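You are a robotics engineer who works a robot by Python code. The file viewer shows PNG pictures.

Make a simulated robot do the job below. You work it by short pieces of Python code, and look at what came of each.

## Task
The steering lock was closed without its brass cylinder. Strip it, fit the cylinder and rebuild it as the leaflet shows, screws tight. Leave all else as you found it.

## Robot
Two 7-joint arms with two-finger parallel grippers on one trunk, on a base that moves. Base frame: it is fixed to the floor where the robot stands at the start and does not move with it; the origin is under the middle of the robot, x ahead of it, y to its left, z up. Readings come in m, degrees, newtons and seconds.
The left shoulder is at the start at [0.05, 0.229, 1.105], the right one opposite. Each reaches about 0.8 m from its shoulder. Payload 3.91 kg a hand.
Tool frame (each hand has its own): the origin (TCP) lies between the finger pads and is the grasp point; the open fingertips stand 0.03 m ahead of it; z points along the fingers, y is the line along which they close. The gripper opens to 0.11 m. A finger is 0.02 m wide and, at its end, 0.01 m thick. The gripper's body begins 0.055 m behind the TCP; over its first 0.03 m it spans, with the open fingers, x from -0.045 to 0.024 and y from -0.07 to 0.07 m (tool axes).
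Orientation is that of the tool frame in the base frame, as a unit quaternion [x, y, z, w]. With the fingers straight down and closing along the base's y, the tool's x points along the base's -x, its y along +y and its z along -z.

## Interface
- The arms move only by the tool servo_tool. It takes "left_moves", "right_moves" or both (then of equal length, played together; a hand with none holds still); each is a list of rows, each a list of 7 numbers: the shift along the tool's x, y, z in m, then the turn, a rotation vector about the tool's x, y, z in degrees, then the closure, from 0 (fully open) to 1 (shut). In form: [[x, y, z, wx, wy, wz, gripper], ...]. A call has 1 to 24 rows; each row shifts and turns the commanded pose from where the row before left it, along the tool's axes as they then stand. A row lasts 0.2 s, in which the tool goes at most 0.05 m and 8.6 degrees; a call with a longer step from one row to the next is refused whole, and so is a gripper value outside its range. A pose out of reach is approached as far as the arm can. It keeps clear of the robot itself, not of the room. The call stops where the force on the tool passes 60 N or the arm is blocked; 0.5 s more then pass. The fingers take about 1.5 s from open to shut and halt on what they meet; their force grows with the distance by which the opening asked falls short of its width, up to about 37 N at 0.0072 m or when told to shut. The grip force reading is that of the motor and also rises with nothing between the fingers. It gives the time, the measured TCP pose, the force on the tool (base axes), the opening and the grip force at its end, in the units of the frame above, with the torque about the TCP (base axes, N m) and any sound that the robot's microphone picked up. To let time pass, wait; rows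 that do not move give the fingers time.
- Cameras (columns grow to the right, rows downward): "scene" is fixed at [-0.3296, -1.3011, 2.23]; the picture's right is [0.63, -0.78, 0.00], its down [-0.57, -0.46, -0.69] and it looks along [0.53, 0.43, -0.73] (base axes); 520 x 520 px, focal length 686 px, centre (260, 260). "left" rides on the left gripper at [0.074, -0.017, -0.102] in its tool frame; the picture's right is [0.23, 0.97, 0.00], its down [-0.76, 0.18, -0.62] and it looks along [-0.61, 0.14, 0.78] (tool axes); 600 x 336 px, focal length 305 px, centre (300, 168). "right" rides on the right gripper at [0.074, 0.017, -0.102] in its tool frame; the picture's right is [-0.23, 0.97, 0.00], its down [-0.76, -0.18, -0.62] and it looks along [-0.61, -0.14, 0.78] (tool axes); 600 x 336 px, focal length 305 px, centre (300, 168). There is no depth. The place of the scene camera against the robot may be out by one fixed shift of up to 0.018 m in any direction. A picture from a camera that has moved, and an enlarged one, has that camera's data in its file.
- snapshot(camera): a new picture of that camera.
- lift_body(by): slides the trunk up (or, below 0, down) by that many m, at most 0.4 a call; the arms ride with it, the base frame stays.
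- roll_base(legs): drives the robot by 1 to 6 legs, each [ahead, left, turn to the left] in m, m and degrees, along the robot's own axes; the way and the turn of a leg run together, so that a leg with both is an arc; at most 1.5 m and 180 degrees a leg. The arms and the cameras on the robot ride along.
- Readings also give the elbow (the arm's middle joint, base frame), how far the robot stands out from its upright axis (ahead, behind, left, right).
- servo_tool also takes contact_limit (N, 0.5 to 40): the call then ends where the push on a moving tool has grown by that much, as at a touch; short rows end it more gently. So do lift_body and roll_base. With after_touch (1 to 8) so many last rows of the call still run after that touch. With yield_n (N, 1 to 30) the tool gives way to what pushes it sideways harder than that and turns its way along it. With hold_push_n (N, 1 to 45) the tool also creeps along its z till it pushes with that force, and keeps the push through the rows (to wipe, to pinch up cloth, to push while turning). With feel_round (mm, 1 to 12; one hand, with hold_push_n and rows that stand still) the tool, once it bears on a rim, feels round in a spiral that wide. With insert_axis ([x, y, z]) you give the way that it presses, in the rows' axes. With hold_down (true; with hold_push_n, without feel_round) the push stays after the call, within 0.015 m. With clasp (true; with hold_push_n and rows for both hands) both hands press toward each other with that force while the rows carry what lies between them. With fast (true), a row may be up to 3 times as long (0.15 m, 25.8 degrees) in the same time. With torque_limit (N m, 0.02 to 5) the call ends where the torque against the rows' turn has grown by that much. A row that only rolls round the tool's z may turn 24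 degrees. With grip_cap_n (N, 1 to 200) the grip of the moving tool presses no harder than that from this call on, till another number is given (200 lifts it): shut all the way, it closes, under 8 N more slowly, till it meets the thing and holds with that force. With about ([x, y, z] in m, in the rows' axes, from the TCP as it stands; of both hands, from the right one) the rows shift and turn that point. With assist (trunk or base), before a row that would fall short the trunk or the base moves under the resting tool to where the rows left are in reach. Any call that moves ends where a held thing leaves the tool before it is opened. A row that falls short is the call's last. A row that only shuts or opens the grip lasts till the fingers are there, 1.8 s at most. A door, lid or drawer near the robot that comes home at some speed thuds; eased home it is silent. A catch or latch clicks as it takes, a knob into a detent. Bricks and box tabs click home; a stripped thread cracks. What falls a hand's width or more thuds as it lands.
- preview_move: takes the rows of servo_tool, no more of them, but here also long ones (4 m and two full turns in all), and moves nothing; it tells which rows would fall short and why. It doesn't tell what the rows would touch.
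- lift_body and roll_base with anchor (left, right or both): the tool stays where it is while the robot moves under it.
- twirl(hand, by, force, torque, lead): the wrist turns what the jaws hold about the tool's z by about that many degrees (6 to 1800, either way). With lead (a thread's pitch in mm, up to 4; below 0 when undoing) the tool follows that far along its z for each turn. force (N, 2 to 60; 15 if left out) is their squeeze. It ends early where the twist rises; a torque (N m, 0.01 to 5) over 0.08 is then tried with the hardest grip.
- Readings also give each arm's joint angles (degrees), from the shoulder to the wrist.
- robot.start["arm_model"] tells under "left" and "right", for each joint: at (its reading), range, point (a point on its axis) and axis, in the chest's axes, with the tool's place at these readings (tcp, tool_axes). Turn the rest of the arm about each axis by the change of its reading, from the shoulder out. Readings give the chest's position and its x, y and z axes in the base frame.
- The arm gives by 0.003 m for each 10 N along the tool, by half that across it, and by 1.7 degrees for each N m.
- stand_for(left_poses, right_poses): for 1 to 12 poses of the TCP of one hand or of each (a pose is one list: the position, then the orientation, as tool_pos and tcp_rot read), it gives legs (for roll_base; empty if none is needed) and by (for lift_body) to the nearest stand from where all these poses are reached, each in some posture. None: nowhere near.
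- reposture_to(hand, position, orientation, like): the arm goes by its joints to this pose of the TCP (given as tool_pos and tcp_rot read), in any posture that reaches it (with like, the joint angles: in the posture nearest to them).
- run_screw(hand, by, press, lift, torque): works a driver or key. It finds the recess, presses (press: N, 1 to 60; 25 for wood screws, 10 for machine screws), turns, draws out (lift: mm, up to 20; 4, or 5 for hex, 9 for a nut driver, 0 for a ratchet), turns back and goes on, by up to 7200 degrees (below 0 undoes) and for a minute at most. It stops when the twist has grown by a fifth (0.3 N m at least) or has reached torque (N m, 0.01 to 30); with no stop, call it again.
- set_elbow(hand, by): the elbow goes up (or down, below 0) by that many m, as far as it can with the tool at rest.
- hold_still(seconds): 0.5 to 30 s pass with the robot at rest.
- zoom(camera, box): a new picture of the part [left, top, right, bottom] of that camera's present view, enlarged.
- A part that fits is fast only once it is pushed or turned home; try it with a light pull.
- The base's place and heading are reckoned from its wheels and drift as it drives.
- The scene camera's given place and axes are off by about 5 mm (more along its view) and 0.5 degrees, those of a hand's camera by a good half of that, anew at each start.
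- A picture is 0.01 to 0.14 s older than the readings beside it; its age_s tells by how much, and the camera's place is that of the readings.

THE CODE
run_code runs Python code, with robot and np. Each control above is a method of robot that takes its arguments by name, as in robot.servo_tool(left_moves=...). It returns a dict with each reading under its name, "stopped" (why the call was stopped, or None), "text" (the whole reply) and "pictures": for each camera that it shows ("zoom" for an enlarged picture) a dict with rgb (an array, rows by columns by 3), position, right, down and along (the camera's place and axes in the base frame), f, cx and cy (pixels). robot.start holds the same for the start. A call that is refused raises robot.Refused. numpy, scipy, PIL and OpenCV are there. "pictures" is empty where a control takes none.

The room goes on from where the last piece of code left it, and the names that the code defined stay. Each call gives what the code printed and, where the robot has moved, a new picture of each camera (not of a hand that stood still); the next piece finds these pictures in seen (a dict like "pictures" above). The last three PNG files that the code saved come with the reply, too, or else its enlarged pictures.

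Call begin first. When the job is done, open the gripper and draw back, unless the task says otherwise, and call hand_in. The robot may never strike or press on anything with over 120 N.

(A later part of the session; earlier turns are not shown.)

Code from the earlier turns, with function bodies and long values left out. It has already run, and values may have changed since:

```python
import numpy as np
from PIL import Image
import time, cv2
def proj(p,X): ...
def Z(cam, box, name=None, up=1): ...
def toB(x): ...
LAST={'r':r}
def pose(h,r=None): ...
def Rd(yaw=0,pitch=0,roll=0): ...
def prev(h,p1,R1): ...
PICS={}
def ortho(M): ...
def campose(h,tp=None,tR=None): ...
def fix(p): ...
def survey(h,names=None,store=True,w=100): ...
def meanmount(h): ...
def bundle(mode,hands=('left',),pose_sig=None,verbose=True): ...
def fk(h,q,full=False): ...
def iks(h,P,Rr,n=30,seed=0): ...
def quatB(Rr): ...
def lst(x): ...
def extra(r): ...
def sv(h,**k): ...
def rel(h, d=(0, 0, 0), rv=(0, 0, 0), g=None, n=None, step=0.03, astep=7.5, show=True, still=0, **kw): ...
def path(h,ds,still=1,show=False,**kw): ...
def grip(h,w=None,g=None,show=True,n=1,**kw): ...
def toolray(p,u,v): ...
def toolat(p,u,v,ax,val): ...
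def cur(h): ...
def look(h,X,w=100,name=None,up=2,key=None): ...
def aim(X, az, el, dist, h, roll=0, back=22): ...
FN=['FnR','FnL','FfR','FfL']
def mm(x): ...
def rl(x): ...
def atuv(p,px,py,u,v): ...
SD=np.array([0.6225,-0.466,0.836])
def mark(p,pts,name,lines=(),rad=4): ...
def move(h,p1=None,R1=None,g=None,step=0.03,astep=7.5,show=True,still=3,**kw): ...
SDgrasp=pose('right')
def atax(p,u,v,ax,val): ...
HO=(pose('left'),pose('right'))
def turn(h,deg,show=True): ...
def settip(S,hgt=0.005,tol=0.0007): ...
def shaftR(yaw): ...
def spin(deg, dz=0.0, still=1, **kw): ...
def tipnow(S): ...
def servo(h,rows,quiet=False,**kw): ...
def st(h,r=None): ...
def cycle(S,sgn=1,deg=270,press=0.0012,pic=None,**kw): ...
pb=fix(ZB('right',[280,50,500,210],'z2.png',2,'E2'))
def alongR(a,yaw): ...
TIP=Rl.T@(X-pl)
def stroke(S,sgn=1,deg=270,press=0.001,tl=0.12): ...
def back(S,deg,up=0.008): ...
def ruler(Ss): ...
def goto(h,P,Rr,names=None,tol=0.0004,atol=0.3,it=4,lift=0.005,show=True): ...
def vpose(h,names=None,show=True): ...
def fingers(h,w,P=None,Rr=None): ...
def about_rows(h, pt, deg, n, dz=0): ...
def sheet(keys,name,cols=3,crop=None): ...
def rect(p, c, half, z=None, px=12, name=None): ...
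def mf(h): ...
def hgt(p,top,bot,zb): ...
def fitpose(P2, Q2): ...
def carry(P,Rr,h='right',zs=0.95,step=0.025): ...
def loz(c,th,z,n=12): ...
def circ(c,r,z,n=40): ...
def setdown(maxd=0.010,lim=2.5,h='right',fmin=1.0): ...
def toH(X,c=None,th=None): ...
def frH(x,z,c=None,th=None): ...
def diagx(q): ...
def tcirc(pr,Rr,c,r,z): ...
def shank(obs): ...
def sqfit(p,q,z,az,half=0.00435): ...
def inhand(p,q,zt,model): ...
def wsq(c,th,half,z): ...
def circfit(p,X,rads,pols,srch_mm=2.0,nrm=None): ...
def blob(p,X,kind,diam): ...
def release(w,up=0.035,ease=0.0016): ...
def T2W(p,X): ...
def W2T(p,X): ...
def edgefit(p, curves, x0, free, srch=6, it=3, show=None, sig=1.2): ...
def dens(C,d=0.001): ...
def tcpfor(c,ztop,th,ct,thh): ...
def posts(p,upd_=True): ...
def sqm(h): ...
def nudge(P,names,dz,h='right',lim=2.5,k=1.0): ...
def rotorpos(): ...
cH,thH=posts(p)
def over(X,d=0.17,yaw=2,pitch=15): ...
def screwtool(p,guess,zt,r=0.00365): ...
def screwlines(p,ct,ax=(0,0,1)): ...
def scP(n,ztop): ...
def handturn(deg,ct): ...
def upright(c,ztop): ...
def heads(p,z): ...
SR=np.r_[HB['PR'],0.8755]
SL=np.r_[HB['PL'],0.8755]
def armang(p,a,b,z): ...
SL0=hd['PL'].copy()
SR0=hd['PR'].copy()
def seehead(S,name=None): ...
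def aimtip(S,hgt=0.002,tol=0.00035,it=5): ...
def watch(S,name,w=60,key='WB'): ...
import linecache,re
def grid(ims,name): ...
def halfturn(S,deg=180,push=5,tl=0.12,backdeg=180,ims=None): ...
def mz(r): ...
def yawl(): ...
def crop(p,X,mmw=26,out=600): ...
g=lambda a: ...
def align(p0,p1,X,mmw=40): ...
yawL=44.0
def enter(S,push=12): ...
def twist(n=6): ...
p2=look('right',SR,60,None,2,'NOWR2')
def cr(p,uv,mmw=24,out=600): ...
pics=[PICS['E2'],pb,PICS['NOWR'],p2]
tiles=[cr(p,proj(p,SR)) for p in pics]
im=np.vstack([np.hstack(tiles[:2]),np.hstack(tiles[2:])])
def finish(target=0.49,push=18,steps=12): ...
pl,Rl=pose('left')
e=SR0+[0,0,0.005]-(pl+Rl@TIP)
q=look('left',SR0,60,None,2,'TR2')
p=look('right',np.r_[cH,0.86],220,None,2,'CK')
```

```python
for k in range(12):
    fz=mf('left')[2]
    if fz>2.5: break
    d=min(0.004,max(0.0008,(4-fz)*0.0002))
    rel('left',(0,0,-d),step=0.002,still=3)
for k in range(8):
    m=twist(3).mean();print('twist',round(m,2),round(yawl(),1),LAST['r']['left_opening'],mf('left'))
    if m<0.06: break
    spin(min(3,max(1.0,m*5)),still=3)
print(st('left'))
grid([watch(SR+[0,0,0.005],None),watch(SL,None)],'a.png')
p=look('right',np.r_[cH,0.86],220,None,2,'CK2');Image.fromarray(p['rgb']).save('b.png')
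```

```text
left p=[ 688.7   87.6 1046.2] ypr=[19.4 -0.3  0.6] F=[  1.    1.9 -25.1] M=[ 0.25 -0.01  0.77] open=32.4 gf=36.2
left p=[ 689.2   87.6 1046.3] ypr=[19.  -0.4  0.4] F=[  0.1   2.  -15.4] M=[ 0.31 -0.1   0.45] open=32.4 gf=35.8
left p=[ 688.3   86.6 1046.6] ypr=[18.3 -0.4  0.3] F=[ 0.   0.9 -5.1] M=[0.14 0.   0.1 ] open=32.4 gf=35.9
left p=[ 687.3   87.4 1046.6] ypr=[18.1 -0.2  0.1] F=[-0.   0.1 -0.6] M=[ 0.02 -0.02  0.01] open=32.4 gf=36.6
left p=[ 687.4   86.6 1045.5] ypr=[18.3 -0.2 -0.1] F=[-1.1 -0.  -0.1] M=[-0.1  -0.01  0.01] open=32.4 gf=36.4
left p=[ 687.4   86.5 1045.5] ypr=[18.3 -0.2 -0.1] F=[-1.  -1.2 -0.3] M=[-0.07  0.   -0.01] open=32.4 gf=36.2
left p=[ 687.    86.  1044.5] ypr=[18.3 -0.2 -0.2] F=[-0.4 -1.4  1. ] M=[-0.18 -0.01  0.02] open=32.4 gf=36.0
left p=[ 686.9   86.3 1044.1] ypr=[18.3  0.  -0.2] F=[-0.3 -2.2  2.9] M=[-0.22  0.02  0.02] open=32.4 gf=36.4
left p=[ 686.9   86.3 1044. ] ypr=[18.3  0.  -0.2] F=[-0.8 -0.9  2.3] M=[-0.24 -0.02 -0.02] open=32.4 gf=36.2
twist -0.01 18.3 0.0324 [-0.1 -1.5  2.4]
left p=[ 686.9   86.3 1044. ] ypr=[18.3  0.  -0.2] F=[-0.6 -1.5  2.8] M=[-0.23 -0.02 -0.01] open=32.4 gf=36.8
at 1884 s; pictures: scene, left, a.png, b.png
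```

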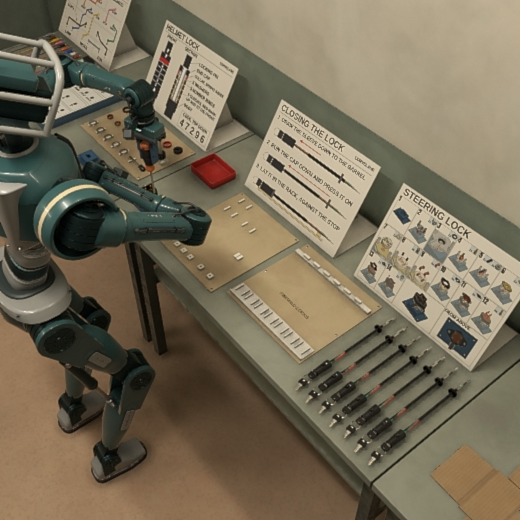

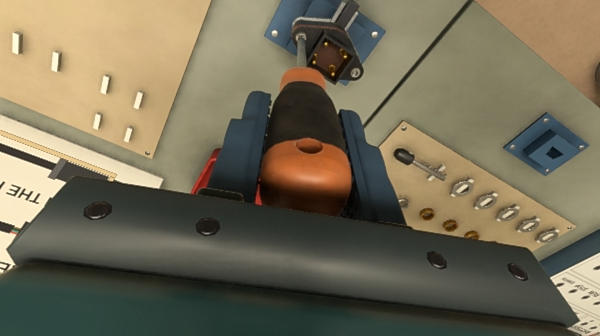

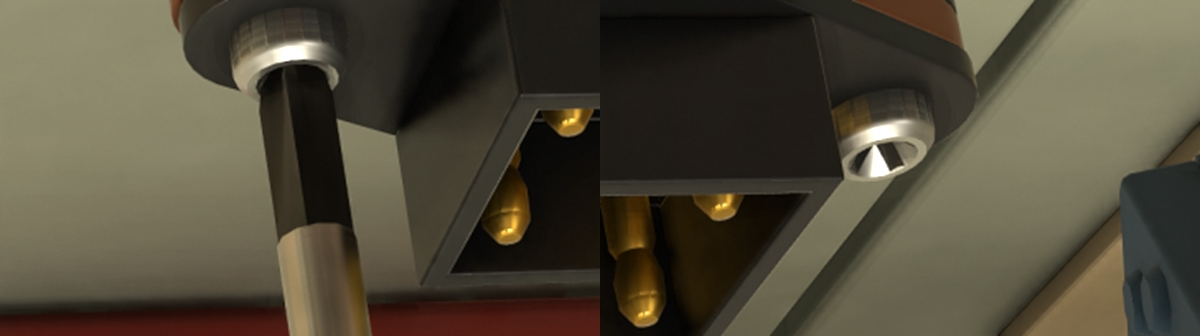

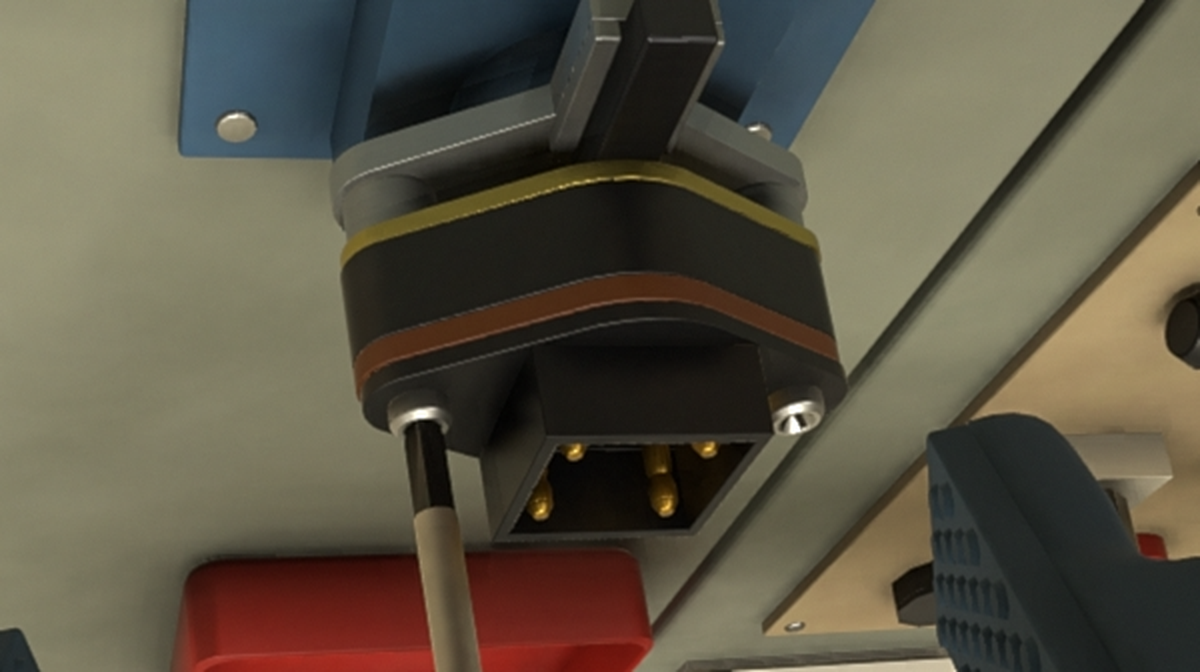

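```python
def drawout(total=0.016):
    for k in range(8):
        rel('left',(0,0,0.0012),n=1,still=3,show=False);f=mf('left');print('  up',f,round(mz(LAST['r']),2),round(pose('left')[0][2]*1000,1))
        if f[2]<-2.6:
            print('held');rel('left',(0,0,-0.002),n=1,still=3);return False
        if pose('left')[0][2]>1.0495: break
    rel('left',(0,0,total),step=0.003,still=3,contact_limit=3);return True
spin(1.5,still=3);print(st('left'))
ok=drawout(0.010)
pl,Rl=vpose('left',FN);vpose('right',FN)
q=look('left',pl+Rl@TIP,70,None,2,'DA');mark(q,[pl+Rl@TIP],'a.png')
p=look('right',SR+[0,0,0.008],80,None,2,'DB');mark(p,[pl+Rl@TIP],'b.png',ruler([SR]))
```

```text
left p=[ 686.6   84.7 1042.5] ypr=[19.8 -0.1 -0.4] F=[-0.9  0.6  2.2] M=[-0.17  0.07 -0.01] open=32.4 gf=36.2
  up [-0.8 -1.1  1. ] 0.04 1042.5
  up [-0.5 -0.2 -0.9] 0.01 1043.0
  up [ 0.1 -0.3 -0.8] 0.03 1044.3
  up [ 0.8 -0.2 -0.7] -0.03 1046.2
  up [-0.2 -0.1 -1.2] -0.01 1047.0
  up [ 0.3 -0.1 -0.5] -0.01 1048.9
  up [ 0.2  0.2 -0.9] 0.01 1050.1
left p=[ 687.4   86.6 1060.4] ypr=[19.6 -0.5 -0.1] F=[ 0.2  0.  -0.2] M=[-0.01 -0.02  0.01] open=32.4 gf=36.3
  vis left p=[ 687.41   86.65 1059.58] ypr=[19.7  -0.46 -0.11] n=['FnL', 'FfR'] res=0.01 corr=[-0.   0.3 -0.6]
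  vis right p=[598.41  62.4  958.32] ypr=[ 22.46 -39.74  -0.48] n=['FfR'] res=0.00 corr=[0.  0.3 0.1]
at 1893 s; pictures: scene, left, a.png, b.png
```

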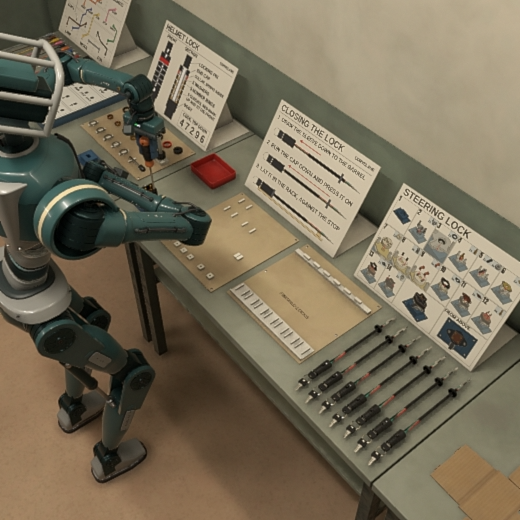

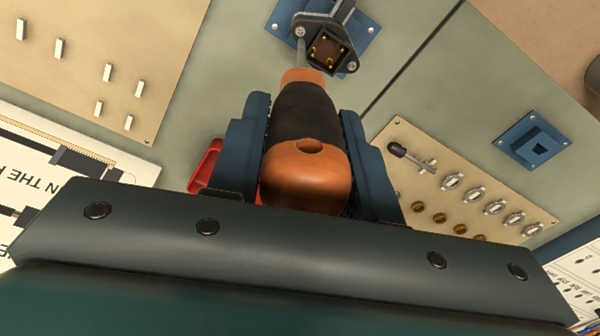

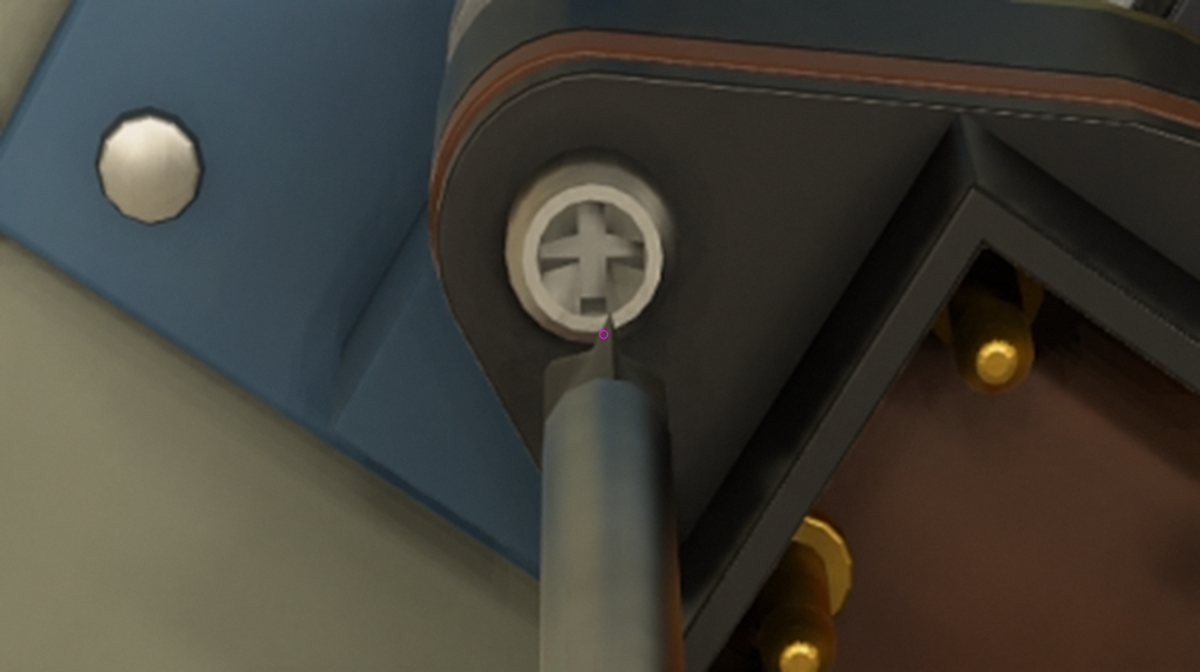

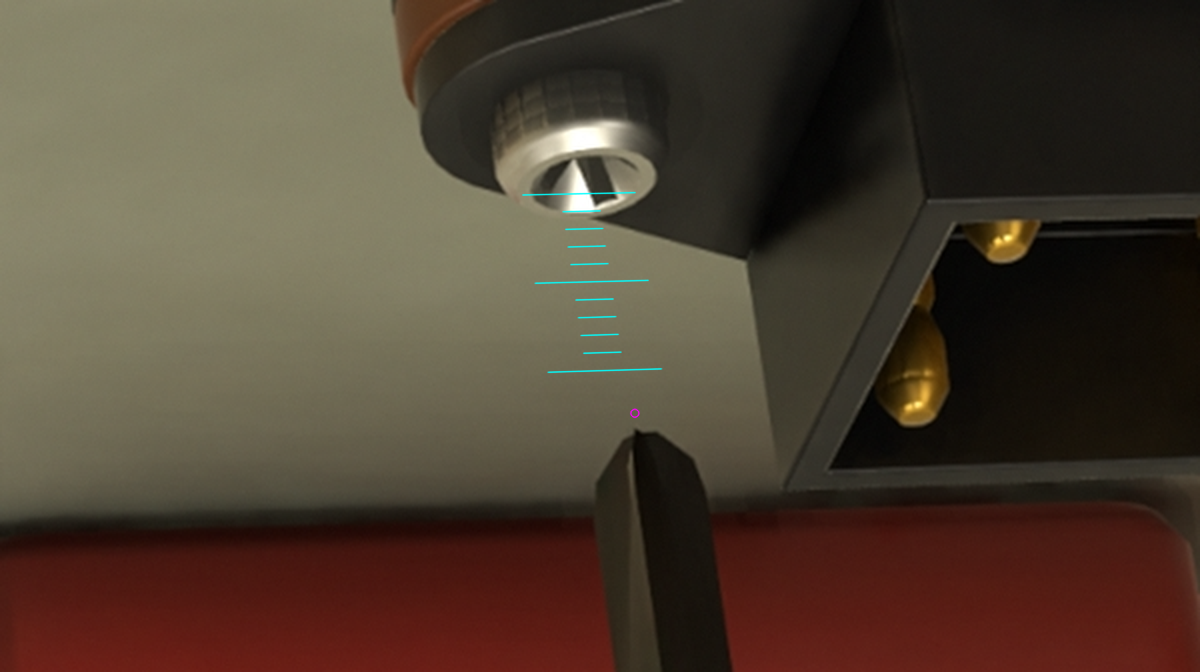

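```python
rel('left',(0,0,0.012),step=0.004,show=False)
SL0[2]=0.8755
Rl=shaftR(yawL-4);move('left',SL0+[0.001,0,0.024]-Rl@TIP,Rl,step=0.015,show=False)
spin(90,still=2)
pl,Rl=pose('left');e=SL0+[0.001,0,0.010]-(pl+Rl@TIP);rel('left',e,step=0.004,still=3,show=False)
e,s=seehead(SL0,'a.png');print(mm(e),s,st('left'))
```

```text
[-0.86 -1.19 -9.04] 0.6465924829244614 left p=[ 688.7  145.6 1055.6] ypr=[130.   -0.2   0.1] F=[ 0.2  0.5 -1.4] M=[ 0.02  0.01 -0.03] open=32.4 gf=36.0
at 1900 s; pictures: scene, left, a.png
```

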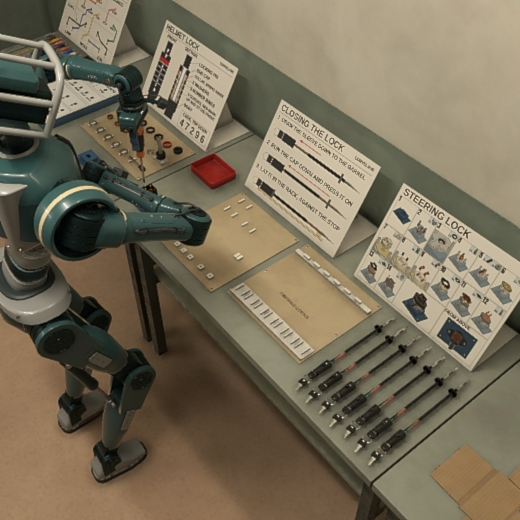

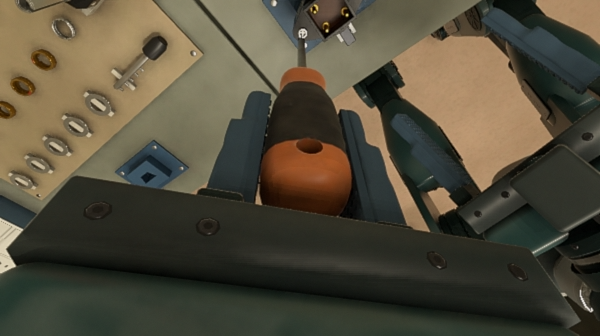

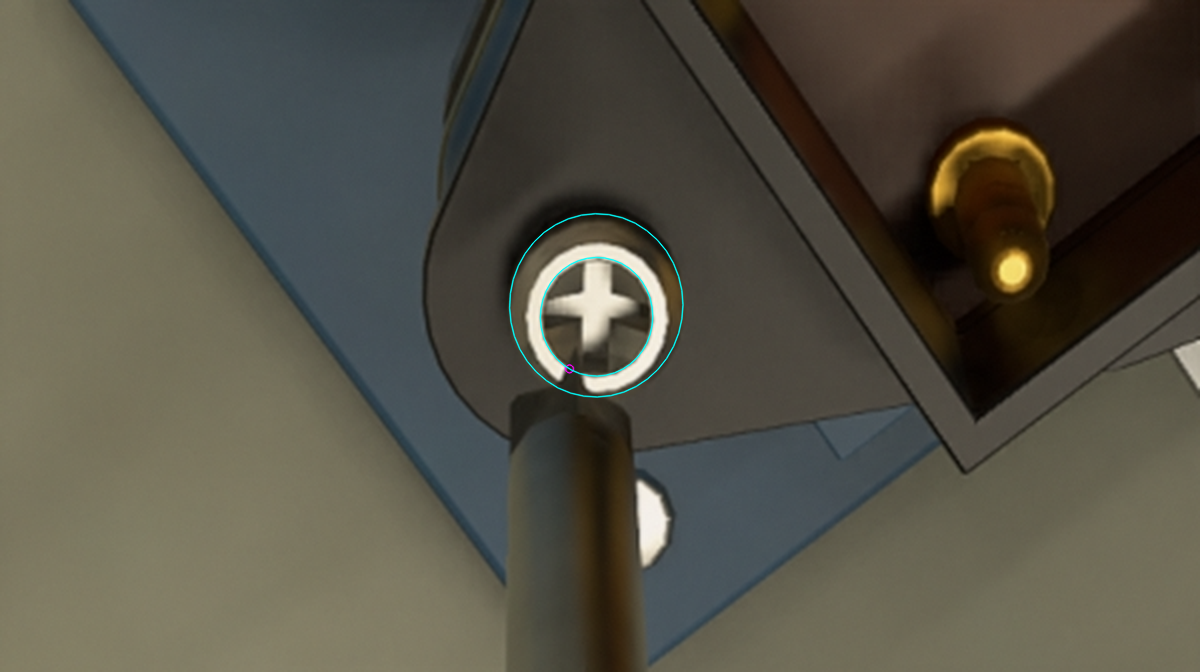

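```python
enter(SL0,18)
m=0;log=[]
for k in range(40):
    d=8 if m<0.35 else (3 if m<0.48 else 1.5)
    r=spin(-d,still=2,hold_push_n=18);m=twist(4).mean();log.append(m)
    print(round(yawl(),1),round(m,3),toB(LAST['r']['left_force']).round(1),LAST['r']['left_opening'],extra(r))
    if r['stopped'] or m>0.68 or (k>1 and m<max(log)-0.09) or yawl()<0: break
grid([watch(SL,None)],'a.png')
```

```text
head-tip [-0.86 -1.2  -9.04] 0.65
  head-tip [-0.28  0.02 -4.04] 0.53
in [ 3.32  2.15 -4.86] left p=[ 689.5  145.3 1041.7] ypr=[130.   -0.3  -0.3] F=[-0.6  1.  16.6] M=[ 0.32  0.07 -0.06] open=32.4 gf=36.2
122.8 0.278 [-0.8  0.7 17.1] 0.0322 
114.8 0.293 [-0.2  1.9 16.4] 0.0322 
106.6 0.332 [ 0.4  1.1 19. ] 0.0322 
98.8 0.355 [ 0.5  0.6 18.4] 0.0322 
96.0 0.342 [-0.5  0.6 18.1] 0.0322 
87.8 0.372 [-0.6 -0.3 15.9] 0.0322 
84.9 0.368 [-1.4  0.2 19.9] 0.0322 
81.7 0.382 [-2.1 -0.9 17.6] 0.0322 
79.0 0.4 [-1.1 -1.2 16.8] 0.0322 
75.9 0.422 [-1.1 -1.1 18.3] 0.0322 
72.8 0.41 [-2.  -0.5 19. ] 0.0322 
69.9 0.452 [-0.4 -1.1 18.7] 0.0322 
66.9 0.445 [-1.1 -0.6 16.6] 0.0322 
64.0 0.47 [-0.5 -0.6 18.8] 0.0322 
62.3 1.102 [-1.1  0.7 18.6] 0.0326
at 1933 s; pictures: scene, left, a.png
```

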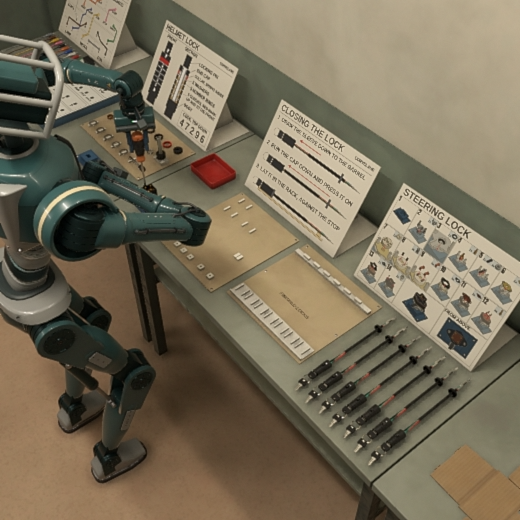

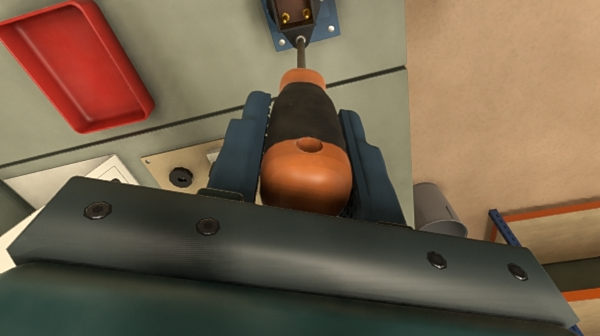

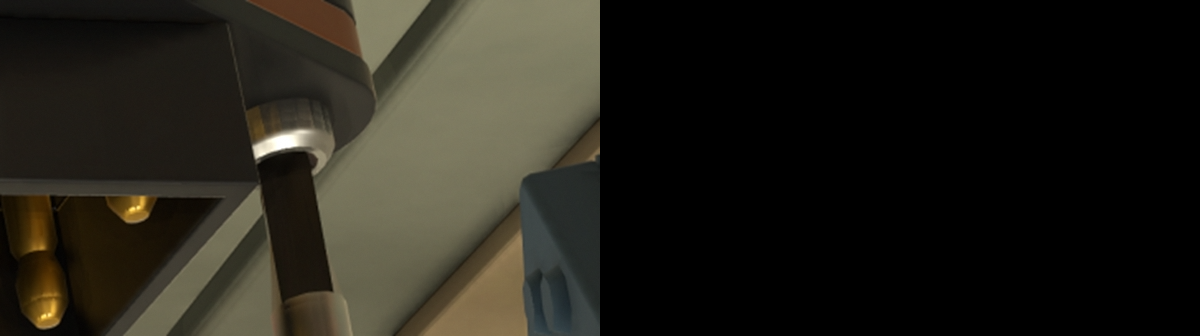

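```python
for k in range(8):
    m=twist(3).mean();print('twist',round(m,2),round(yawl(),1),LAST['r']['left_opening'],mf('left'))
    if m<0.06: break
    spin(2 if m>0.5 else 1.2,still=3)
spin(1.0,still=3);print(st('left'))
for k in range(5):
    fz=mf('left')[2]
    if fz<3: break
    rel('left',(0,0,min(0.003,(fz-1.5)*0.0003)),n=2,still=3)
ok=drawout(0.015)
pl,Rl=vpose('left',FN);vpose('right',FN)
q=look('left',SL0,70,None,2,'DA');Image.fromarray(q['rgb']).save('a.png')
p=look('right',np.r_[cH,0.86],180,None,2,'CK3');Image.fromarray(p['rgb']).save('b.png')
```

```text
twist 1.1 62.3 0.0326 [-0.5  0.7 18.3]
twist 0.37 62.9 0.0326 [-0.9 -0.3 18. ]
twist 0.04 63.6 0.0326 [-0.6  0.2 18.2]
left p=[ 687.8  143.7 1041.1] ypr=[64.1 -0.  -0.3] F=[-0.9 -0.2 18.1] M=[-0.02  0.07  0.02] open=32.6 gf=36.9
left p=[ 688.1  143.2 1042.1] ypr=[64.3 -0.3  0. ] F=[ 0.5 -0.5 11.8] M=[-0.01 -0.01  0.07] open=32.6 gf=36.2
left p=[ 688.7  144.6 1042.1] ypr=[64.3 -0.1 -0.1] F=[-0.2 -1.4  5.3] M=[-0.16 -0.03  0.08] open=32.6 gf=36.9
left p=[ 688.3  144.4 1042.1] ypr=[64.3 -0.2 -0.2] F=[ 0.3 -1.2  2.9] M=[-0.09 -0.08 -0.02] open=32.6 gf=36.4
left p=[ 689.   144.5 1042.1] ypr=[64.3  0.   0. ] F=[-0.3 -0.5  3.4] M=[-0.21 -0.01  0.  ] open=32.6 gf=36.4
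  up [ 0.9 -1.4  0.4] 0.03 1042.1
  up [ 0.1 -1.4 -2.6] 0.05 1042.3
  up [ 0.1 -0.7 -0.7] 0.01 1045.4
  up [ 0.   0.4 -0.6] -0.01 1045.2
  up [-0.   0.1 -0.5] -0.01 1046.2
  up [-0.3  0.1 -0.7] 0.02 1048.3
  up [ 0.   0.4 -0.7] 0.0 1048.1
  up [-0.2  0.3 -0.9] 0.0 1051.4
left p=[ 687.6  143.8 1066.5] ypr=[64.3 -0.2  0.3] F=[-0.  -0.3 -1.9] M=[-0.03  0.03  0.01] open=32.6 gf=36.5
  vis left p=[ 689.07  144.42 1065.74] ypr=[64.18 -0.22  0.31] n=['FnL', 'FfL'] res=0.02 corr=[ 0.1  0.6 -0.3]
  vis right p=[597.8   62.23 959.02] ypr=[ 22.44 -39.7   -0.44] n=['FfR'] res=0.00 corr=[-0.4  0.3 -0.4]
at 1952 s; pictures: scene, left, a.png, b.png
```

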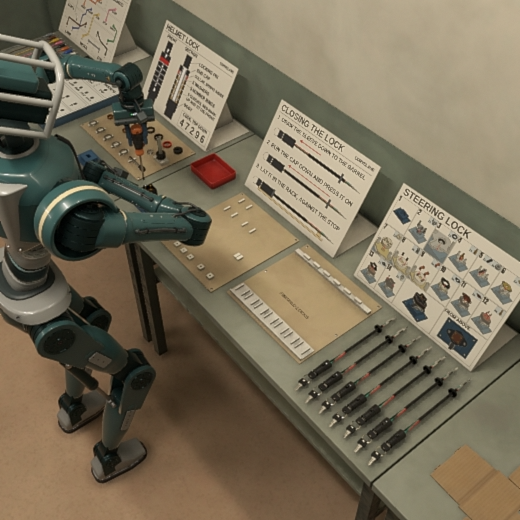

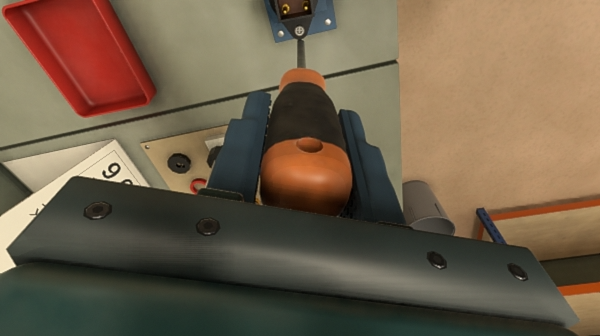

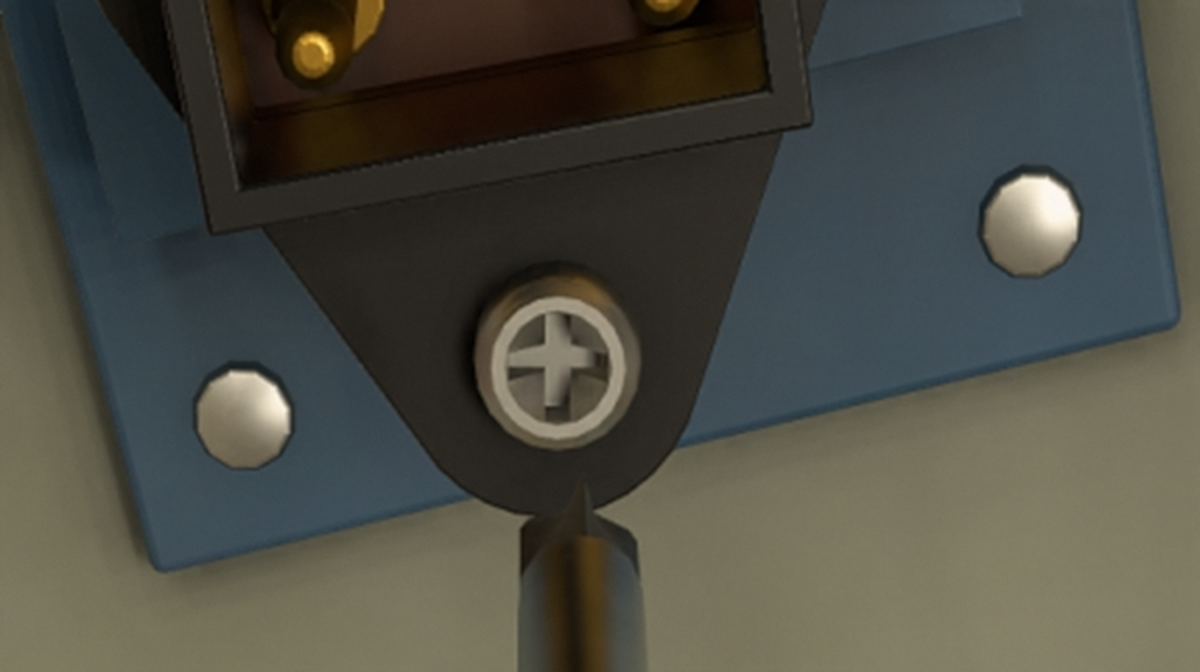

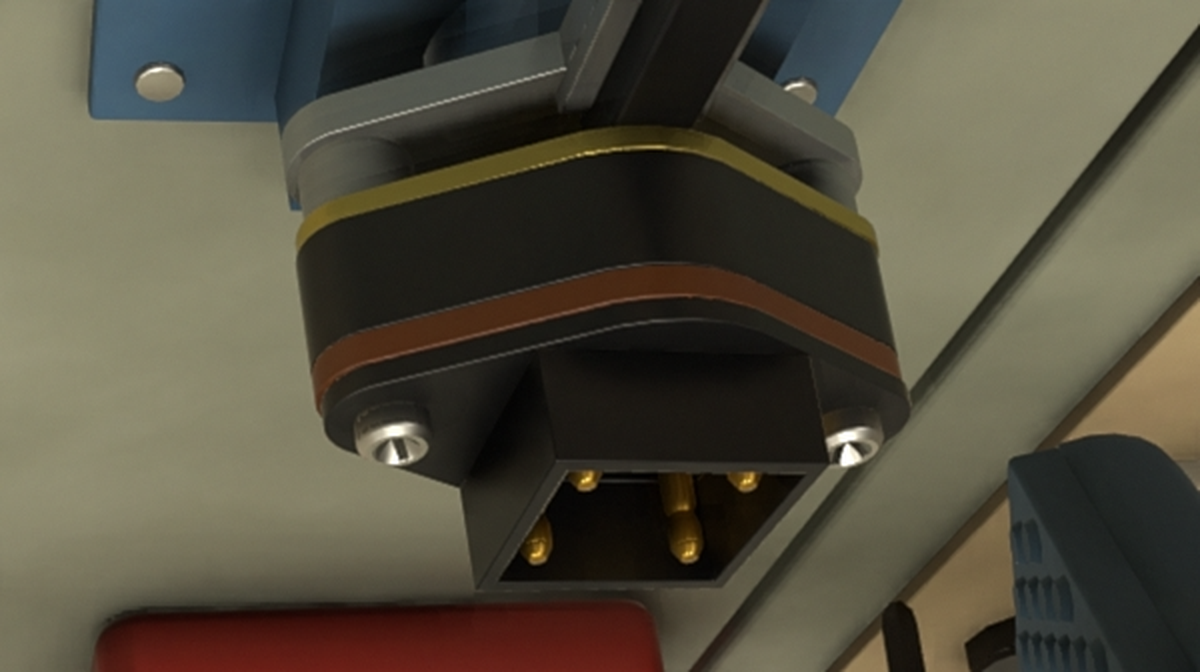

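```python
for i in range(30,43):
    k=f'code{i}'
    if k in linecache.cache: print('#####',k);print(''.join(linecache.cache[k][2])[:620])
print(HO,SDgrasp)
Image.fromarray(PICS['D2']['rgb']).save('a.png');Image.fromarray(PICS['H3']['rgb']).save('b.png')
```

```text
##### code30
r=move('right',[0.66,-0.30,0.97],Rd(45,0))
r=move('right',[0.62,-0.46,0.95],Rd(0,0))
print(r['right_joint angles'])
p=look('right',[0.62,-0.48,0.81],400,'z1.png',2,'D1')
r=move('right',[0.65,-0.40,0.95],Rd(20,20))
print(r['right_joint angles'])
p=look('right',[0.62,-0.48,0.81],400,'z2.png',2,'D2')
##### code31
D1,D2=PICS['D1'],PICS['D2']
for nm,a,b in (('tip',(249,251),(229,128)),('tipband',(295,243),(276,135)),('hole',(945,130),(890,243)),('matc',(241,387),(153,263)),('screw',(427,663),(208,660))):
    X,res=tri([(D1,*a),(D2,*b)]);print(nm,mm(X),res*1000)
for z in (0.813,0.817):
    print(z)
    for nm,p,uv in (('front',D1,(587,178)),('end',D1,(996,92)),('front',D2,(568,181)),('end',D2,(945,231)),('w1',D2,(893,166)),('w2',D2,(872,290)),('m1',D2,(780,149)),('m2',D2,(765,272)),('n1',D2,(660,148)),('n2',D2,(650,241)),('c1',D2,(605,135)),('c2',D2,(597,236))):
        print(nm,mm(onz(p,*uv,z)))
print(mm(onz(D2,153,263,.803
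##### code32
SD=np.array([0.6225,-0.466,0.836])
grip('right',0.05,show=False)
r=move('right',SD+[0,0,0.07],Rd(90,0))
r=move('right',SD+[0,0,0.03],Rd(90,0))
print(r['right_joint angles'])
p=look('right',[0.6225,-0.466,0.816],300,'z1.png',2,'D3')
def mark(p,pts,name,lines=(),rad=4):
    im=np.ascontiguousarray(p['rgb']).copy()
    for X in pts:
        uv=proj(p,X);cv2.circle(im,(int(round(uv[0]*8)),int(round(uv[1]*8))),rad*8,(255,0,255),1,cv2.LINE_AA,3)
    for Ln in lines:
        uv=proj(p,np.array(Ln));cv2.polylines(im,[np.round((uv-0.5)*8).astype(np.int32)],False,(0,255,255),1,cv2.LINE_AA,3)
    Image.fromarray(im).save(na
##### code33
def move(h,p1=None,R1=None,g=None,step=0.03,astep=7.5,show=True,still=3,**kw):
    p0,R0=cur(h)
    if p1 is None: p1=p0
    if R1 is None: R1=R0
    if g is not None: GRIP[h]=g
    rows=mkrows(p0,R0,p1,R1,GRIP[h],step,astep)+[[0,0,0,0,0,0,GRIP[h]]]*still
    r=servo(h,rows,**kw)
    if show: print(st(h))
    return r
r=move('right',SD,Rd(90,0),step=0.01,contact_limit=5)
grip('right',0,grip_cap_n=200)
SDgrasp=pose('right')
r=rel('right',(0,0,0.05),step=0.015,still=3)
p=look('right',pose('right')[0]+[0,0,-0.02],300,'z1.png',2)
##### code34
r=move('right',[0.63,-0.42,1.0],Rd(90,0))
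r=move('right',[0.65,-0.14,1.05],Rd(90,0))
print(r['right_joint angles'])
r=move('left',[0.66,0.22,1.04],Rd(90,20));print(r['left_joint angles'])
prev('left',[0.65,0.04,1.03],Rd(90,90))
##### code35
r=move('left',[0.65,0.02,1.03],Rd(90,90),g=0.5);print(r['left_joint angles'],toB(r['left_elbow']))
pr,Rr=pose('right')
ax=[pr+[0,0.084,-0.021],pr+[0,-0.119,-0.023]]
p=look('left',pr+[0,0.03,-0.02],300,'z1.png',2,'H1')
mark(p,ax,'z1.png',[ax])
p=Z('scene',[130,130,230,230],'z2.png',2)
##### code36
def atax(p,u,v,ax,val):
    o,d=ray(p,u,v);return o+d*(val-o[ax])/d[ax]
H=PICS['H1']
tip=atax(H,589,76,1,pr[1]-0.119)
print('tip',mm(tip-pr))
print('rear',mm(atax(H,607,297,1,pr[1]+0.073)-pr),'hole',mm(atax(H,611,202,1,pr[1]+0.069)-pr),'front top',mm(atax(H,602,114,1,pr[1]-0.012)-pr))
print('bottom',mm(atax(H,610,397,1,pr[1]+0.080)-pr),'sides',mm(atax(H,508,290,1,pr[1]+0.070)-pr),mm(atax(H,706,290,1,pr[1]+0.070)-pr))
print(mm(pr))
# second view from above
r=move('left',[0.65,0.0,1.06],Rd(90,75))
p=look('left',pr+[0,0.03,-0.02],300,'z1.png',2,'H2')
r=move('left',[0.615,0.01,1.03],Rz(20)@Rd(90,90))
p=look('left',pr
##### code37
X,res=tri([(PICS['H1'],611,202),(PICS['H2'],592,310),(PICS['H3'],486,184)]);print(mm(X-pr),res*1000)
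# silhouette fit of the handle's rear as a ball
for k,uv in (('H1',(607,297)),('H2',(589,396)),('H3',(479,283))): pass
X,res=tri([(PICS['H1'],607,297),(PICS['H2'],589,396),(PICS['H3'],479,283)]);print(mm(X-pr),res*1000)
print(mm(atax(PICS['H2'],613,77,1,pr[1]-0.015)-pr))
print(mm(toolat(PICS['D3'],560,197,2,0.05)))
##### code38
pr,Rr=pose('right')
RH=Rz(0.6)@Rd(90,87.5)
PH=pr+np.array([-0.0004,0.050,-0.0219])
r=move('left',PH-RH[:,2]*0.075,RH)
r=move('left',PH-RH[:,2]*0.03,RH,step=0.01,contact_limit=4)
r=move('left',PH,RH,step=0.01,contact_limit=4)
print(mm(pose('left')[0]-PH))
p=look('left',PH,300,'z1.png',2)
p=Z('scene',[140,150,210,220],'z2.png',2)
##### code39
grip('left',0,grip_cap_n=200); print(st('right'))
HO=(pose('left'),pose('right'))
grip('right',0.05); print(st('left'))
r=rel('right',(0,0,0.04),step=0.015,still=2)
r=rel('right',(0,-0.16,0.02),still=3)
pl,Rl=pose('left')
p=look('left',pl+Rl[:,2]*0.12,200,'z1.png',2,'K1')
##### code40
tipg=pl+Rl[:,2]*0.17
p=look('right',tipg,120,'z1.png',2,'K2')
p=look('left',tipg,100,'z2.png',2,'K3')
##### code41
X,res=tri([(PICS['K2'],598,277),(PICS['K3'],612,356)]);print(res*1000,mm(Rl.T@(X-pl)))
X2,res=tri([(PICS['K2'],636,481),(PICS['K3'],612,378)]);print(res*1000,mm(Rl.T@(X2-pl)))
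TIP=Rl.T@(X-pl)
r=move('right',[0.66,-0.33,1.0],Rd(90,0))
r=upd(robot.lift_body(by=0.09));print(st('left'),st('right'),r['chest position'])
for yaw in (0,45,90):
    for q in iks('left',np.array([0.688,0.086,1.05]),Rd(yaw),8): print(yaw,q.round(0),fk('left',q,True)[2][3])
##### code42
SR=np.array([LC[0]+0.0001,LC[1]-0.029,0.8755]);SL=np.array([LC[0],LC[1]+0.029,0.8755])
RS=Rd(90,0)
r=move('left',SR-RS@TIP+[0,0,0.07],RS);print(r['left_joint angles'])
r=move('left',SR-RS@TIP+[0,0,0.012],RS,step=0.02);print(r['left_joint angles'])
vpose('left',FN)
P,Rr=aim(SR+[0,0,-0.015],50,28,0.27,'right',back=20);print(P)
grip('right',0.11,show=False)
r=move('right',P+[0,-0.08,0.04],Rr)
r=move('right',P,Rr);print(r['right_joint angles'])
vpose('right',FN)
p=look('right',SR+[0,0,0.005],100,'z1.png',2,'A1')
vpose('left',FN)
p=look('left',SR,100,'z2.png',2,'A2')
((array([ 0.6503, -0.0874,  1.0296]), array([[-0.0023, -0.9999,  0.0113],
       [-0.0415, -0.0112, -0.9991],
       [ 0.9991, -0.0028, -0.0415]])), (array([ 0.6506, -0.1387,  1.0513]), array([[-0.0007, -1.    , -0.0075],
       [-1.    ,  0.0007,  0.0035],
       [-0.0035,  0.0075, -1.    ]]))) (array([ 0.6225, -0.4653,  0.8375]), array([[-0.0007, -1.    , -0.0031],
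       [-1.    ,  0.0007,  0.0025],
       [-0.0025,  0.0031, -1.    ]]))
at 1952 s; pictures: a.png, b.png
```

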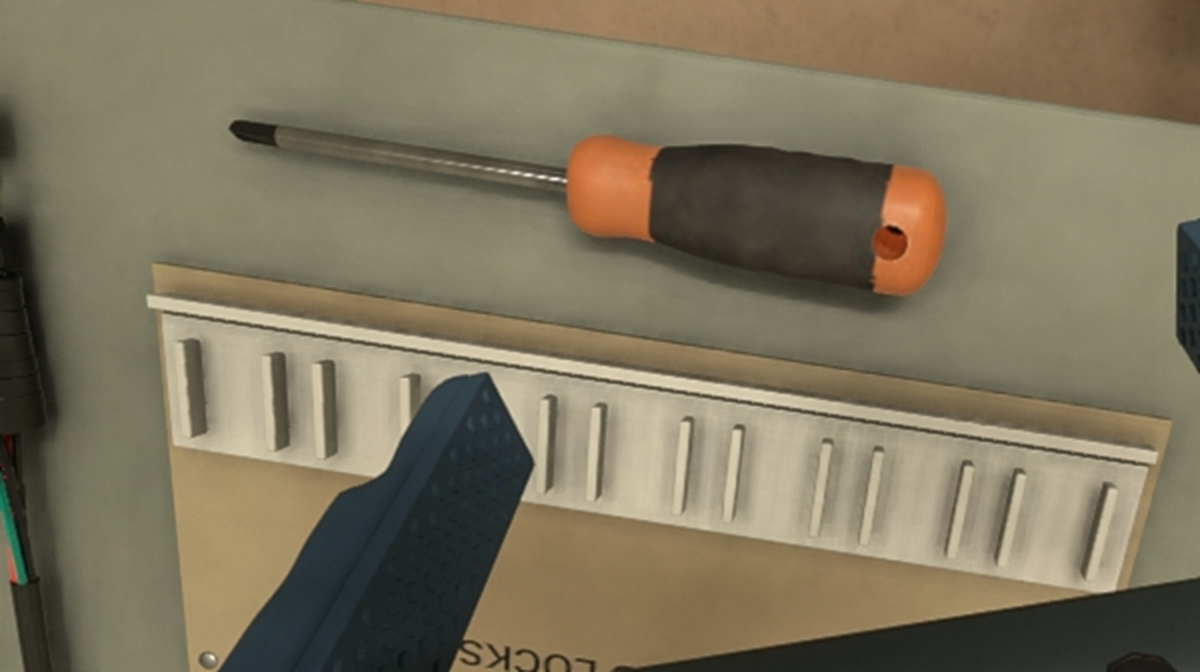

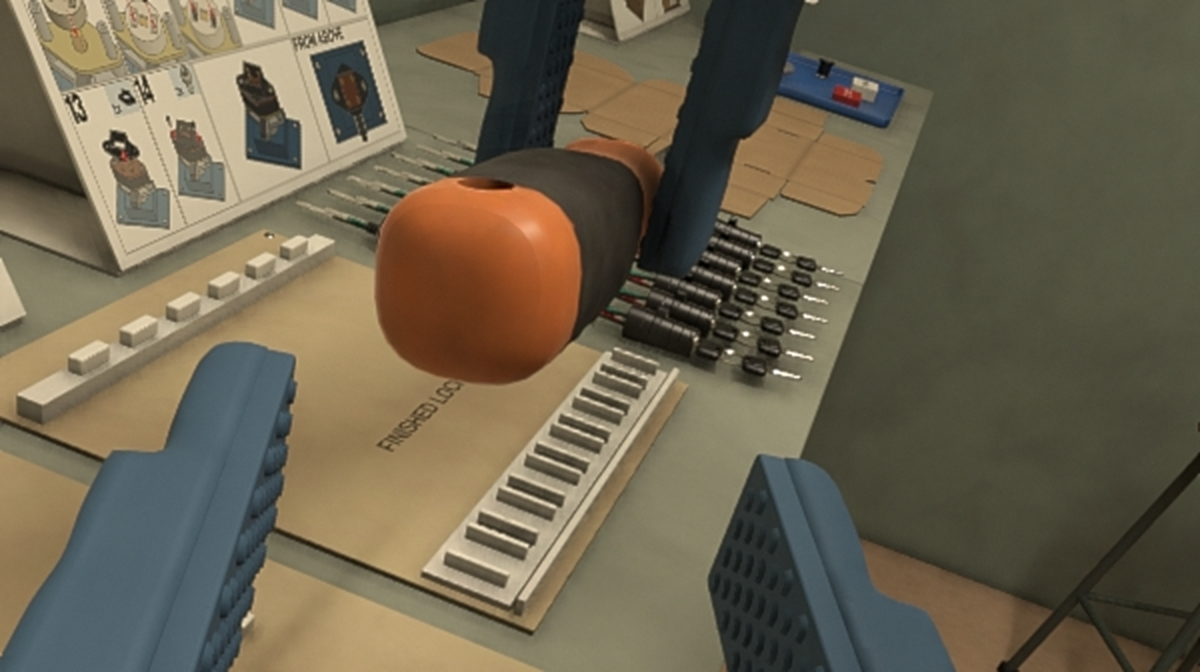

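```python
rel('left',(0,0,0.06),step=0.015,show=False)
move('left',[0.66,0.24,1.14],Rd(90,0),step=0.02,astep=6)
move('right',[0.62,0.03,1.0],Rd(50,-20),step=0.02,astep=6,show=False)
move('right',[0.66,-0.33,1.08],Rd(90,0),step=0.025,astep=5)
grip('right',0.05,n=2,grip_cap_n=200,show=False)
PL_=np.array([0.6503,-0.0874,1.1196]);RL_=HO[0][1]
print(LAST['r']['left_joint angles'],LAST['r']['right_joint angles'])
prev('left',[0.65,0.10,1.13],RL_)
prev('right',SD+[0,0,0.001],Rd(90,0))
Z('scene',[60,20,330,290],'a.png',2)
```

```text
left p=[ 659.8  241.4 1140.6] ypr=[90.   0.1 -0.1] F=[ 0.1  0.6 -1.4] M=[-0.01  0.01  0.02] open=32.6 gf=36.7
right p=[ 659.7 -330.6 1081.5] ypr=[89.7  0.3 -0. ] F=[ 0.2 -0.1  0.2] M=[ 0.02  0.02 -0.01] open=79.8 gf=0.1
[102.1, 59.6, -77.7, 116.8, -73.9, 107.0, -30.1] [75.1, 71.2, -57.9, 118.6, 94.1, -108.1, -43.1]
every row is in reach
every row is in reach
at 1961 s; pictures: scene, right, left, a.png
```

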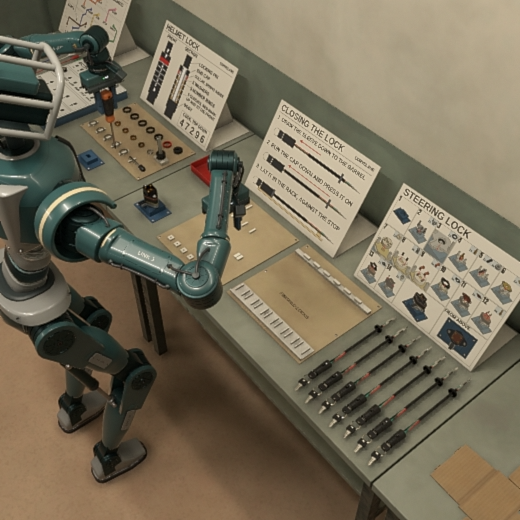

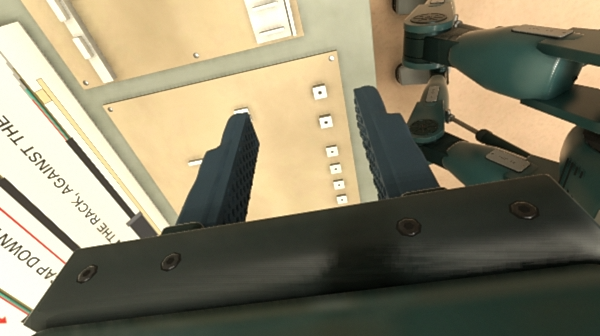

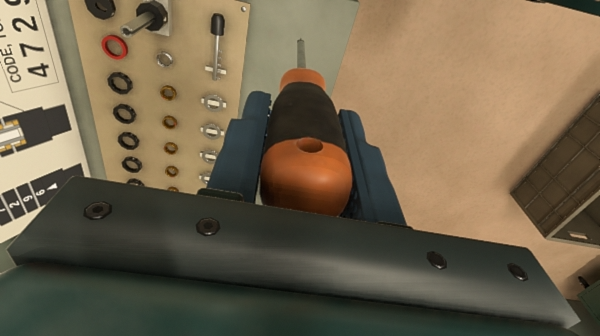

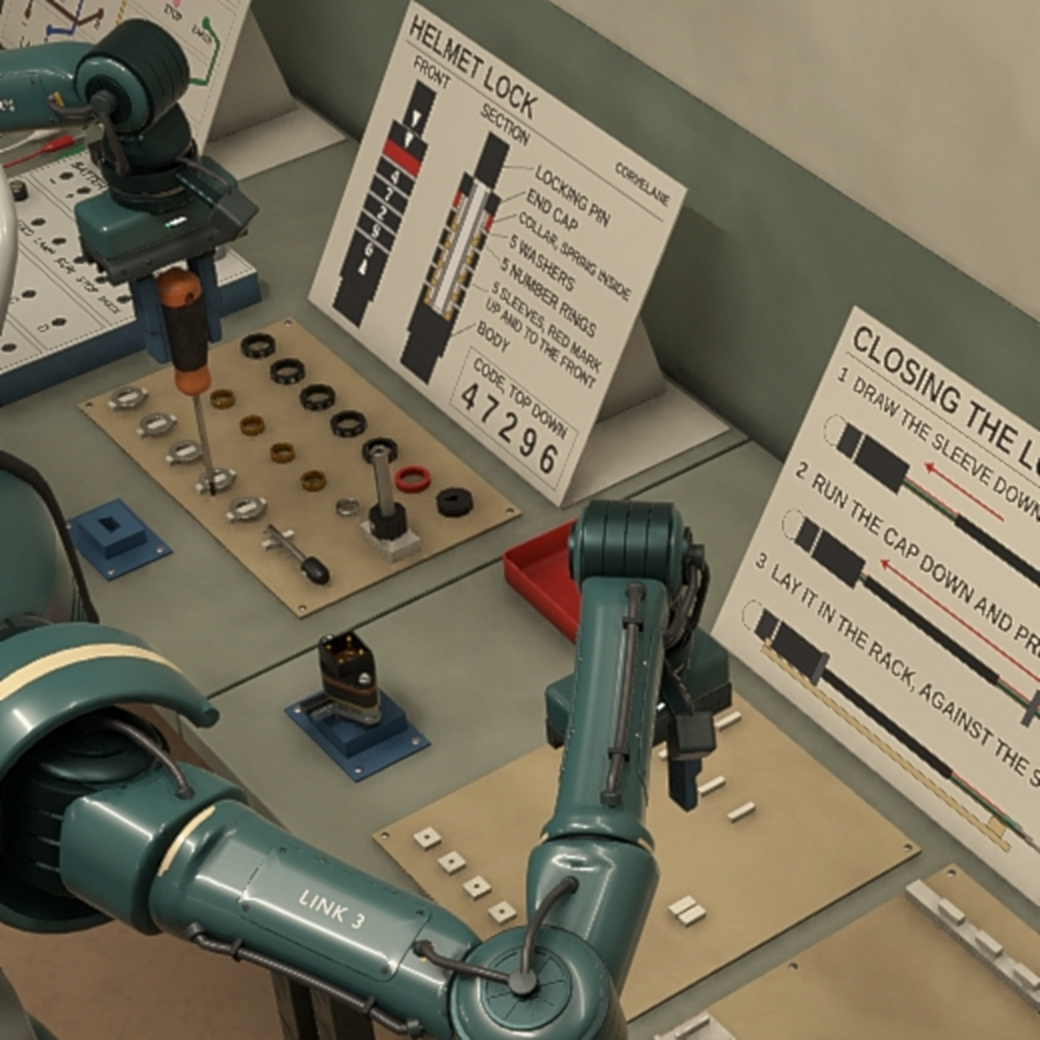

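```python
move('right',[0.655,-0.34,1.20],Rd(90,0),step=0.025,show=False)
move('left',[0.65,0.10,1.13],RL_,step=0.02,astep=5,show=False)
move('left',PL_,RL_,step=0.02)
pl,Rl=pose('left');a=Rl@TIP/np.linalg.norm(TIP);NK=pl+a*0.049;print(mm(NK),a.round(3),LAST['r']['left_joint angles'])
move('right',NK+[0,-0.02,0.021+0.06],Rd(90.4,0),step=0.02,show=False)
move('right',NK+[0,0,0.021+0.045],Rd(90.4,0),step=0.01)
pl,Rl=pose('left');a=Rl@TIP/np.linalg.norm(TIP);NK=pl+a*0.049
p=look('right',NK,300,None,2,'HB1')
mark(p,[NK,pl+Rl@TIP],'a.png',[[pl-a*0.035,pl+Rl@TIP]])
Z('scene',[130,100,240,210],'b.png',2)
```

```text
left p=[ 649.7  -87.4 1118.5] ypr=[90.9 87.7 -0. ] F=[-0.6  0.2 -0.7] M=[ 0.04  0.01 -0.02] open=32.6 gf=36.1
[ 650.5  -136.36 1116.8 ] [ 0.016 -0.999 -0.035] [74.0, 37.6, -85.7, 119.1, -35.7, 9.4, -68.0]
right p=[ 650.4 -138.1 1184.3] ypr=[90.4 -0.2  0. ] F=[0.8 0.1 0.1] M=[ 0.02 -0.02 -0.04] open=49.7 gf=0.1
at 1974 s; pictures: scene, right, left, a.png, b.png
```

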